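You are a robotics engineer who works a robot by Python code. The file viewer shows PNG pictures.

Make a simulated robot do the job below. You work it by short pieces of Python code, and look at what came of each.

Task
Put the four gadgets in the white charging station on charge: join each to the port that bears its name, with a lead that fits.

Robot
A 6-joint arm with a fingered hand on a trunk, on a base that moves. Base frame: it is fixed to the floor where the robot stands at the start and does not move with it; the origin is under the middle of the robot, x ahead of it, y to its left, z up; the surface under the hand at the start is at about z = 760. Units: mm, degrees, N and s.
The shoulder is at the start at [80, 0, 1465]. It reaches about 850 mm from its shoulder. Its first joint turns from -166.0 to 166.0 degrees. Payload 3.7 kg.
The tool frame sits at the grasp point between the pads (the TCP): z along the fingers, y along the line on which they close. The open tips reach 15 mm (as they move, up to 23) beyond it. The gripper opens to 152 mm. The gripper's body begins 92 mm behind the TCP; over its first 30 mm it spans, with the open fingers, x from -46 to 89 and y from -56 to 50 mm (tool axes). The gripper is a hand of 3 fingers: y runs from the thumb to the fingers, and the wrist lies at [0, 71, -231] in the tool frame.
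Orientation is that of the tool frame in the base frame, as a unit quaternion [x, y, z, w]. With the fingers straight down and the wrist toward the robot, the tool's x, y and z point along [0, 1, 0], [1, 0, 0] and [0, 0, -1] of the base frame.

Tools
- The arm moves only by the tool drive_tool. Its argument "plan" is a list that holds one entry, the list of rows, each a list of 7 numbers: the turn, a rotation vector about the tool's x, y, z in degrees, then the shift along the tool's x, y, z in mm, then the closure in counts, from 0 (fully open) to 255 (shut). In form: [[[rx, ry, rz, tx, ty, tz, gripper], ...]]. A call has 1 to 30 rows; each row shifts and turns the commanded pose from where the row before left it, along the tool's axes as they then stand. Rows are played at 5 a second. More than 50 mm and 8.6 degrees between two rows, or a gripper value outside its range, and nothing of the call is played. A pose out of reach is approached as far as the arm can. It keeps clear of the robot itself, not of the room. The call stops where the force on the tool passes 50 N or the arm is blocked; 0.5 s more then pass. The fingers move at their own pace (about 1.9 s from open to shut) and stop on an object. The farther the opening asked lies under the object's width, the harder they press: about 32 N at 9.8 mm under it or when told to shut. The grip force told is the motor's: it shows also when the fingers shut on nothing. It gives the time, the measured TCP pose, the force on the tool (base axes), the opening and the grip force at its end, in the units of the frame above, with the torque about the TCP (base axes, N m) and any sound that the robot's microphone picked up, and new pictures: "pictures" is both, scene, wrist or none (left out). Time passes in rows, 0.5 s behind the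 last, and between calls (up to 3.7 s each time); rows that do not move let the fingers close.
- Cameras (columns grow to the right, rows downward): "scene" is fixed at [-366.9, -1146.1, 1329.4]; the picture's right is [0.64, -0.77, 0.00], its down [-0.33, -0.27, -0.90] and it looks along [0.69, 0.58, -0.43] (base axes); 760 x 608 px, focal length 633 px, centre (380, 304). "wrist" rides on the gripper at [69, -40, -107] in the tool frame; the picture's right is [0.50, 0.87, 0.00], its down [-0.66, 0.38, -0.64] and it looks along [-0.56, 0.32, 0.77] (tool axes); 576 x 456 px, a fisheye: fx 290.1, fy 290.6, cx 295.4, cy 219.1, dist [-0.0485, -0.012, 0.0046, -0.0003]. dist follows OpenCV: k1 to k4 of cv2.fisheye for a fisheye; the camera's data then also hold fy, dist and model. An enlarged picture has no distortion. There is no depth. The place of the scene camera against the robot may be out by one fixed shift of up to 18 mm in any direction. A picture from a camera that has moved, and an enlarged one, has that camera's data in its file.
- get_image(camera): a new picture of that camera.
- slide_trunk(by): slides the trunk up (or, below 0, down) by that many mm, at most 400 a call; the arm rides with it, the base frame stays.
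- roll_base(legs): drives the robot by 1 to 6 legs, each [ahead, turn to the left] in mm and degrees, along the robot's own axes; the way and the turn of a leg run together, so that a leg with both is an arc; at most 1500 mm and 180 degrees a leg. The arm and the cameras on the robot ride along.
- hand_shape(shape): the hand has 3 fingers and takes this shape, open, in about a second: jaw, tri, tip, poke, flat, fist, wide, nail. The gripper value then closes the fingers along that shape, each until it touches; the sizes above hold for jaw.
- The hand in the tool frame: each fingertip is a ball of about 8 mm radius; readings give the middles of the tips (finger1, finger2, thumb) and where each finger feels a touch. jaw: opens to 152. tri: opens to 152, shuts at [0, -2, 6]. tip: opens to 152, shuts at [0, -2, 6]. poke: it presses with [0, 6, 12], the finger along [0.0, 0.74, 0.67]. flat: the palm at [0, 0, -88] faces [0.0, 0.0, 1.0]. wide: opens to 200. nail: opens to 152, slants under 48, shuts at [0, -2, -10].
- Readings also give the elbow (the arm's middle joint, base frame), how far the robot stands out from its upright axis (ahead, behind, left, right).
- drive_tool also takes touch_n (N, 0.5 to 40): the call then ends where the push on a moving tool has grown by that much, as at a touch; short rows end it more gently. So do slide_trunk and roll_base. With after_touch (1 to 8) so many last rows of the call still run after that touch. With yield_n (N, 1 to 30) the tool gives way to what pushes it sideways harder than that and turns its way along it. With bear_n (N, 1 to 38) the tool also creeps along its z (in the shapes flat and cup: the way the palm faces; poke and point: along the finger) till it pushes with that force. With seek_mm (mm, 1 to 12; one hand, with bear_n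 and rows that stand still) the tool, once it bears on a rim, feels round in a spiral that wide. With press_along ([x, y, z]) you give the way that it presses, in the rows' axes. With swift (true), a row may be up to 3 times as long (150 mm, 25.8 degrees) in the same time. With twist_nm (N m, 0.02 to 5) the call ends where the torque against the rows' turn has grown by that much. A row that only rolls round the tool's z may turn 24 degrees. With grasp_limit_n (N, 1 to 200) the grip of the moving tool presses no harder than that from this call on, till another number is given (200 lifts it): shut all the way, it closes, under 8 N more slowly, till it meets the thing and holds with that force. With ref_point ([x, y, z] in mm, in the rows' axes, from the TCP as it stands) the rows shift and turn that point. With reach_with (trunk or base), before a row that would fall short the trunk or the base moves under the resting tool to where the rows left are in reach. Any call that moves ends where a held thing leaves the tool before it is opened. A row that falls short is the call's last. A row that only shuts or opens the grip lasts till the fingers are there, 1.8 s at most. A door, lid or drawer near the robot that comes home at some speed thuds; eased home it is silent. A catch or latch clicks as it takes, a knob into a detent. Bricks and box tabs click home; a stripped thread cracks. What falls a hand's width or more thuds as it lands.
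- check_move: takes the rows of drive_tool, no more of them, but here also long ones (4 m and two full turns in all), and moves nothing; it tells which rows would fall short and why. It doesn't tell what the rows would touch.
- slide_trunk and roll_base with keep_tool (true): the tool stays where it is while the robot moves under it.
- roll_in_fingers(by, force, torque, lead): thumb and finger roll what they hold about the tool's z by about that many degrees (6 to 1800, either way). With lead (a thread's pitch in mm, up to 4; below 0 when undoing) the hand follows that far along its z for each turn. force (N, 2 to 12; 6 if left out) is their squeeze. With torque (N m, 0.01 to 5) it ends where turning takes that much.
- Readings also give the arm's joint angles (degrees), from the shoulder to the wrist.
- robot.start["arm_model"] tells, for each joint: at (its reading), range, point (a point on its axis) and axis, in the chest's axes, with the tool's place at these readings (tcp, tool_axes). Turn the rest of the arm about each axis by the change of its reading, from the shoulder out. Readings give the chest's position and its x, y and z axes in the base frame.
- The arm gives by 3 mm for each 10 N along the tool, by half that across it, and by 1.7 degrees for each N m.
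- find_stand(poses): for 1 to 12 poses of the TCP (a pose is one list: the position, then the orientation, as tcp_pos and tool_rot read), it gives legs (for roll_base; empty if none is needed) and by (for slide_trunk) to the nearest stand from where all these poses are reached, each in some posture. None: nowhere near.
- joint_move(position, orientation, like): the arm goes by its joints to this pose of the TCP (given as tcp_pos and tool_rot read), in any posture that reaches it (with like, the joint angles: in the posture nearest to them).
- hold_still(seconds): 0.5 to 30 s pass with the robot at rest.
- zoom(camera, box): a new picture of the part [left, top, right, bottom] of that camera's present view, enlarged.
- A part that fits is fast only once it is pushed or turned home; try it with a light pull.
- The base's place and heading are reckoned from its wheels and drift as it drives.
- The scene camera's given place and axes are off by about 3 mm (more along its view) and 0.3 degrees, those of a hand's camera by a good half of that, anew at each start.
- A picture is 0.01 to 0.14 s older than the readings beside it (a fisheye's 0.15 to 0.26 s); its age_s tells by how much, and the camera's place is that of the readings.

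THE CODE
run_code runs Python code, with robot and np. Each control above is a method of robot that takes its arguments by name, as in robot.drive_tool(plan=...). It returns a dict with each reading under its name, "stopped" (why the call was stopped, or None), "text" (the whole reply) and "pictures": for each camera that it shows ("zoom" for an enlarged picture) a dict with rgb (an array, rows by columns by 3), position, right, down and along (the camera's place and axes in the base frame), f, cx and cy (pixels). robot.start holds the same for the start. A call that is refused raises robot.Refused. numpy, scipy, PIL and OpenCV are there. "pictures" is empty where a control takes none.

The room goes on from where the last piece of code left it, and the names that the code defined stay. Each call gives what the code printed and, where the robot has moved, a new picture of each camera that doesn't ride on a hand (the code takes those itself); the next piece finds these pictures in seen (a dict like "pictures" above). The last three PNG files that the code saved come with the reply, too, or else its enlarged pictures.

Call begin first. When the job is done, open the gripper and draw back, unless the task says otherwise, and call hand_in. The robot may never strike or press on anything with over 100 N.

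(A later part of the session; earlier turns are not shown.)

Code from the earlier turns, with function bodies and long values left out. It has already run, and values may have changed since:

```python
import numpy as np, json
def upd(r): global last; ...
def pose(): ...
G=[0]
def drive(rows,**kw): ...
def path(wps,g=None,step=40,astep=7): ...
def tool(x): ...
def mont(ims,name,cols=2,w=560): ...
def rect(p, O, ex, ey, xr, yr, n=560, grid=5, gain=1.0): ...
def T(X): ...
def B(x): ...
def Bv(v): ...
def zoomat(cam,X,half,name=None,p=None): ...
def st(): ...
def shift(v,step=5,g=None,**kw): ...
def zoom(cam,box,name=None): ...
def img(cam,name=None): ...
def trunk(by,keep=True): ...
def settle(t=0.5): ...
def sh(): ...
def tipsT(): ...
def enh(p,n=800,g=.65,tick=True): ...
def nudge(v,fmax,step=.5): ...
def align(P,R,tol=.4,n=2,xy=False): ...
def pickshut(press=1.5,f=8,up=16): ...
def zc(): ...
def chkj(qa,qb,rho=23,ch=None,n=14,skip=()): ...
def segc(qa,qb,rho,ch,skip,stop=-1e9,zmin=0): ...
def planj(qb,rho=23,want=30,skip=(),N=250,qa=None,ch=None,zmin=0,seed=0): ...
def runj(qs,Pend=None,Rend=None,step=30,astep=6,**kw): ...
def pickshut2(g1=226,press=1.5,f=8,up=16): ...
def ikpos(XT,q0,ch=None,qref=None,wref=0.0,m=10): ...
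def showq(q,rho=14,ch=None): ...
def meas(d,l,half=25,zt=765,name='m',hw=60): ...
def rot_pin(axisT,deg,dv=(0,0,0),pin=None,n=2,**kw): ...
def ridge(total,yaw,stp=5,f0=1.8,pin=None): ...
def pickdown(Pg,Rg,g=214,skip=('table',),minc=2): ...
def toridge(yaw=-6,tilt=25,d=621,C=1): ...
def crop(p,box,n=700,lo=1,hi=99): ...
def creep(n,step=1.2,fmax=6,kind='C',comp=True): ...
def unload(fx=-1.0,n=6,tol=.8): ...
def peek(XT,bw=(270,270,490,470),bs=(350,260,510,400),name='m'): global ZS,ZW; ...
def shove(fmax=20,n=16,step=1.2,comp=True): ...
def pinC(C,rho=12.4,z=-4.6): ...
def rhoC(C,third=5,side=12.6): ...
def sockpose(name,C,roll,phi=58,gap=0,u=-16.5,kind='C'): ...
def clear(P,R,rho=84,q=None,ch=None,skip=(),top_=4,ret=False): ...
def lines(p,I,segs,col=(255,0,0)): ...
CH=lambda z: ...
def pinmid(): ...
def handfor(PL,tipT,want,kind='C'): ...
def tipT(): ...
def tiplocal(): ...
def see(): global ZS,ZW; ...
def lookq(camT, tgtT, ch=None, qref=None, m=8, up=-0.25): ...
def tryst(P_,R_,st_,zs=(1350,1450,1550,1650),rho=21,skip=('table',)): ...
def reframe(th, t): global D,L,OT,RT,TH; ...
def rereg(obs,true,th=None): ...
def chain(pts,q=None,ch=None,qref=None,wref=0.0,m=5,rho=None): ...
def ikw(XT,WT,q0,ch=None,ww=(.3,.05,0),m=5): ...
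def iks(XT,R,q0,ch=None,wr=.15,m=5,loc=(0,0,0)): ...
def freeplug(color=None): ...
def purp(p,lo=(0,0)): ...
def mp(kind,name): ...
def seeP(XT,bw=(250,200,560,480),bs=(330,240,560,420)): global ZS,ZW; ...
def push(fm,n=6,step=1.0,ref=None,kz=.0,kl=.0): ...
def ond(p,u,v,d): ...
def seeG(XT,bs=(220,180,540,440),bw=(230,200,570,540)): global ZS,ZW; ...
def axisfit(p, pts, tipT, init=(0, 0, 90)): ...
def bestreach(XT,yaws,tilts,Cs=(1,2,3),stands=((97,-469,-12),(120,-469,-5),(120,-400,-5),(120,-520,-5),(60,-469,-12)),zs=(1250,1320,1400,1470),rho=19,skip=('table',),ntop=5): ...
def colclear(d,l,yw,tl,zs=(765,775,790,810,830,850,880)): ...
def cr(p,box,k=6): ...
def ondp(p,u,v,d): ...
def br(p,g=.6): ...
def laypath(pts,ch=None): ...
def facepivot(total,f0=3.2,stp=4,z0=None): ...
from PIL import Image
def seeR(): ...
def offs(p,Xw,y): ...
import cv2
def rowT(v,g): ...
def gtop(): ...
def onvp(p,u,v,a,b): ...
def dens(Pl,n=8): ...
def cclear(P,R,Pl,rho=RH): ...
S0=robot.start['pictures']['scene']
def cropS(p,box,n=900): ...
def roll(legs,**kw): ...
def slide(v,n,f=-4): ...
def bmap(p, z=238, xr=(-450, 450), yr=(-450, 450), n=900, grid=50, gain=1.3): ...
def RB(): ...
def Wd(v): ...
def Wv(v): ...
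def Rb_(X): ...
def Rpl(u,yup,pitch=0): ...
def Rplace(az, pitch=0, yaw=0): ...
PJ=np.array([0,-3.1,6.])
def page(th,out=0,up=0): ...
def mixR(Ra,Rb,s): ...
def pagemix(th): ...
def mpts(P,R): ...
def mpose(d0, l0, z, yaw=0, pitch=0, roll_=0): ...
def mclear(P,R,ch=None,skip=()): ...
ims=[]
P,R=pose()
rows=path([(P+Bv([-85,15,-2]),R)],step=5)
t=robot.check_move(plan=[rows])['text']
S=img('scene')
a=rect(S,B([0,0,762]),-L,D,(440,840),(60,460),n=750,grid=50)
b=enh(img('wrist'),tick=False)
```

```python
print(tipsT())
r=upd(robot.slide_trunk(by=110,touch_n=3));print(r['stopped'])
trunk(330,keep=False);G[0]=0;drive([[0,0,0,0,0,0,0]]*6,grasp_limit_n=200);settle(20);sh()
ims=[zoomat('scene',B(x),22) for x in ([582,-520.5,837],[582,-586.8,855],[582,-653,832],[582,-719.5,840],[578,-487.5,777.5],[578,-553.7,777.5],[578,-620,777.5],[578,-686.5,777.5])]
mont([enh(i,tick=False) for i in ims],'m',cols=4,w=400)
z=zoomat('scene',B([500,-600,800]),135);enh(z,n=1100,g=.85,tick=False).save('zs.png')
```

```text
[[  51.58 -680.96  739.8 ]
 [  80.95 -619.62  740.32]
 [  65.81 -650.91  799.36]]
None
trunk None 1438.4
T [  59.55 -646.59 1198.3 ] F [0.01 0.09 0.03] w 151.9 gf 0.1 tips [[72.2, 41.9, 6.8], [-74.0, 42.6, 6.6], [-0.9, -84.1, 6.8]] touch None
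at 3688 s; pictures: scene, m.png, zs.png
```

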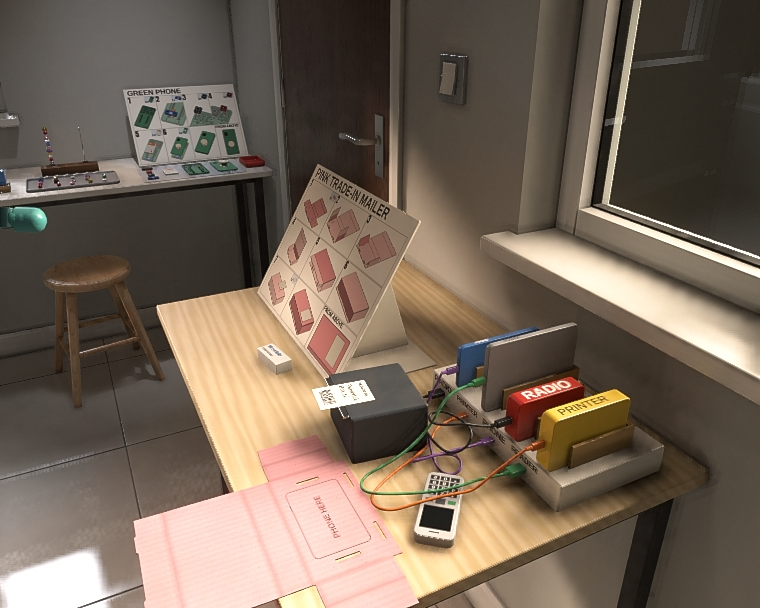

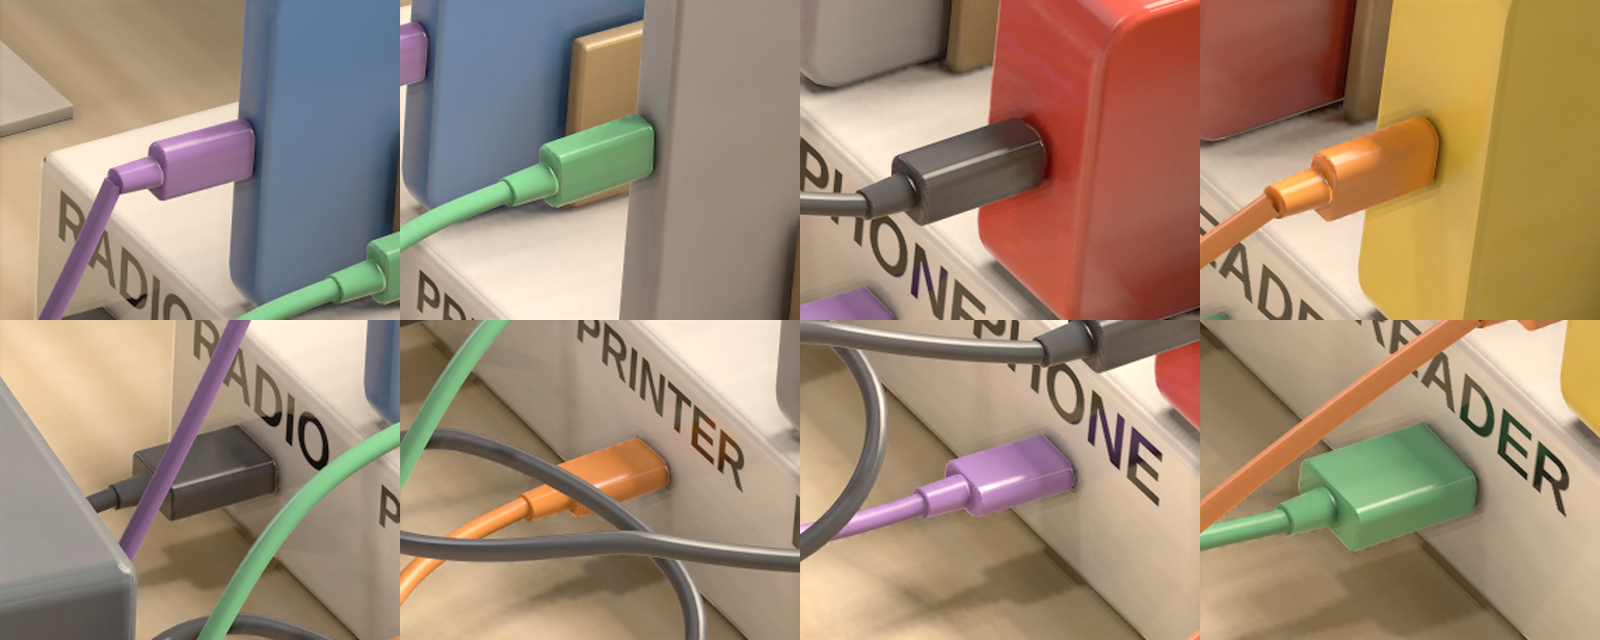

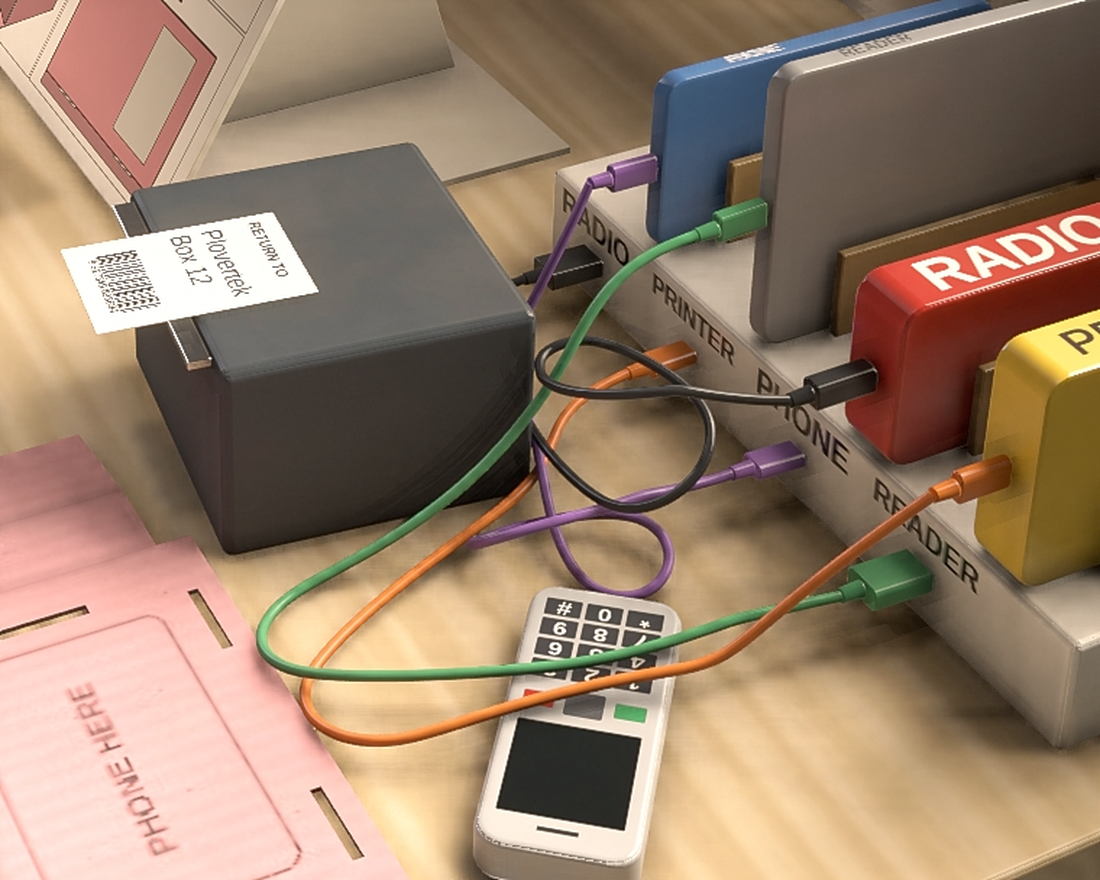

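```python
Sa=img('scene');r=settle(30);Sb=img('scene')
print([ (k_,r[k_]) for k_ in r if 'hear' in k_ or 'sound' in k_])
df=np.abs(cv2.GaussianBlur(Sa['rgb'],(3,3),0).astype(int)-cv2.GaussianBlur(Sb['rgb'],(3,3),0).astype(int)).max(2);print('max change',df.max(),(df>25).sum())
bl=Image.blend(Image.fromarray(S0['rgb']),Image.fromarray(Sb['rgb']),.5).resize((1330,1064),Image.LANCZOS);bl.save('m.png');st()
```

```text
[]
max change 3 0
T [  59.55 -646.59 1198.3 ] zdir [ 0.9  -0.43 -0.  ] ydir [-0.    0.01 -1.  ] F [0.44 0.06 0.3 ] w 151.9 gf 0.1 q [84.0, -17.0, 0.0, 120.6, 133.0, -45.9, 68.1]
at 3718 s; pictures: scene, m.png
```

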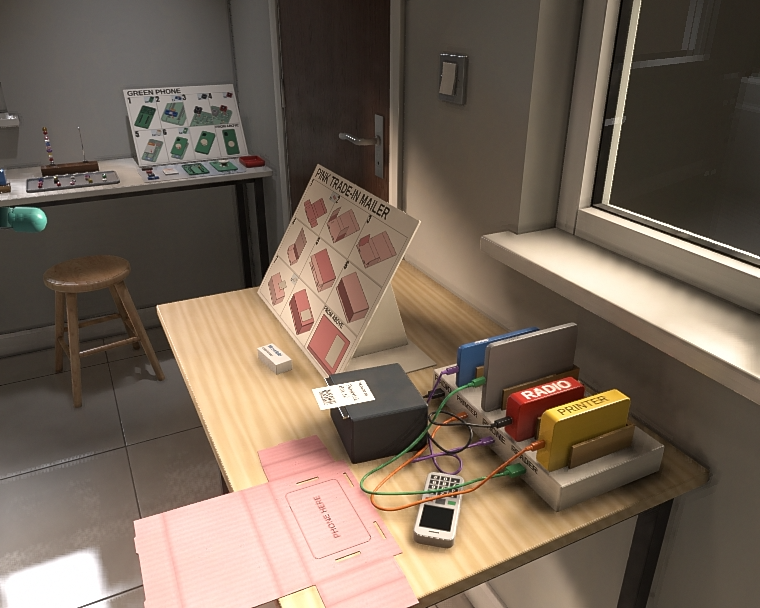

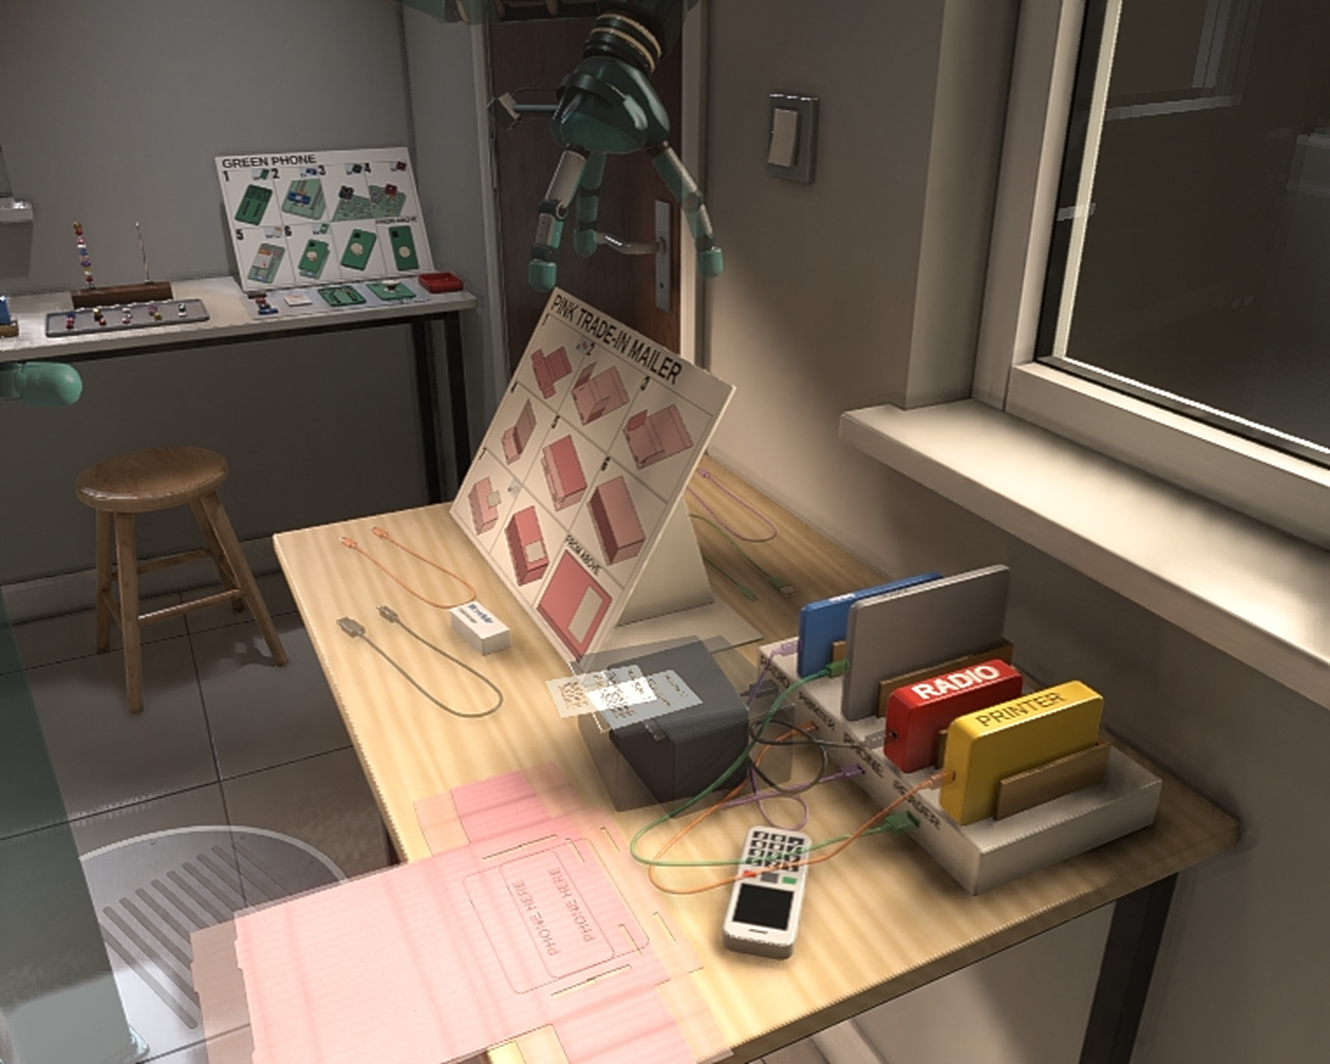

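Request:
hand_in()

```text
Handed in.
```

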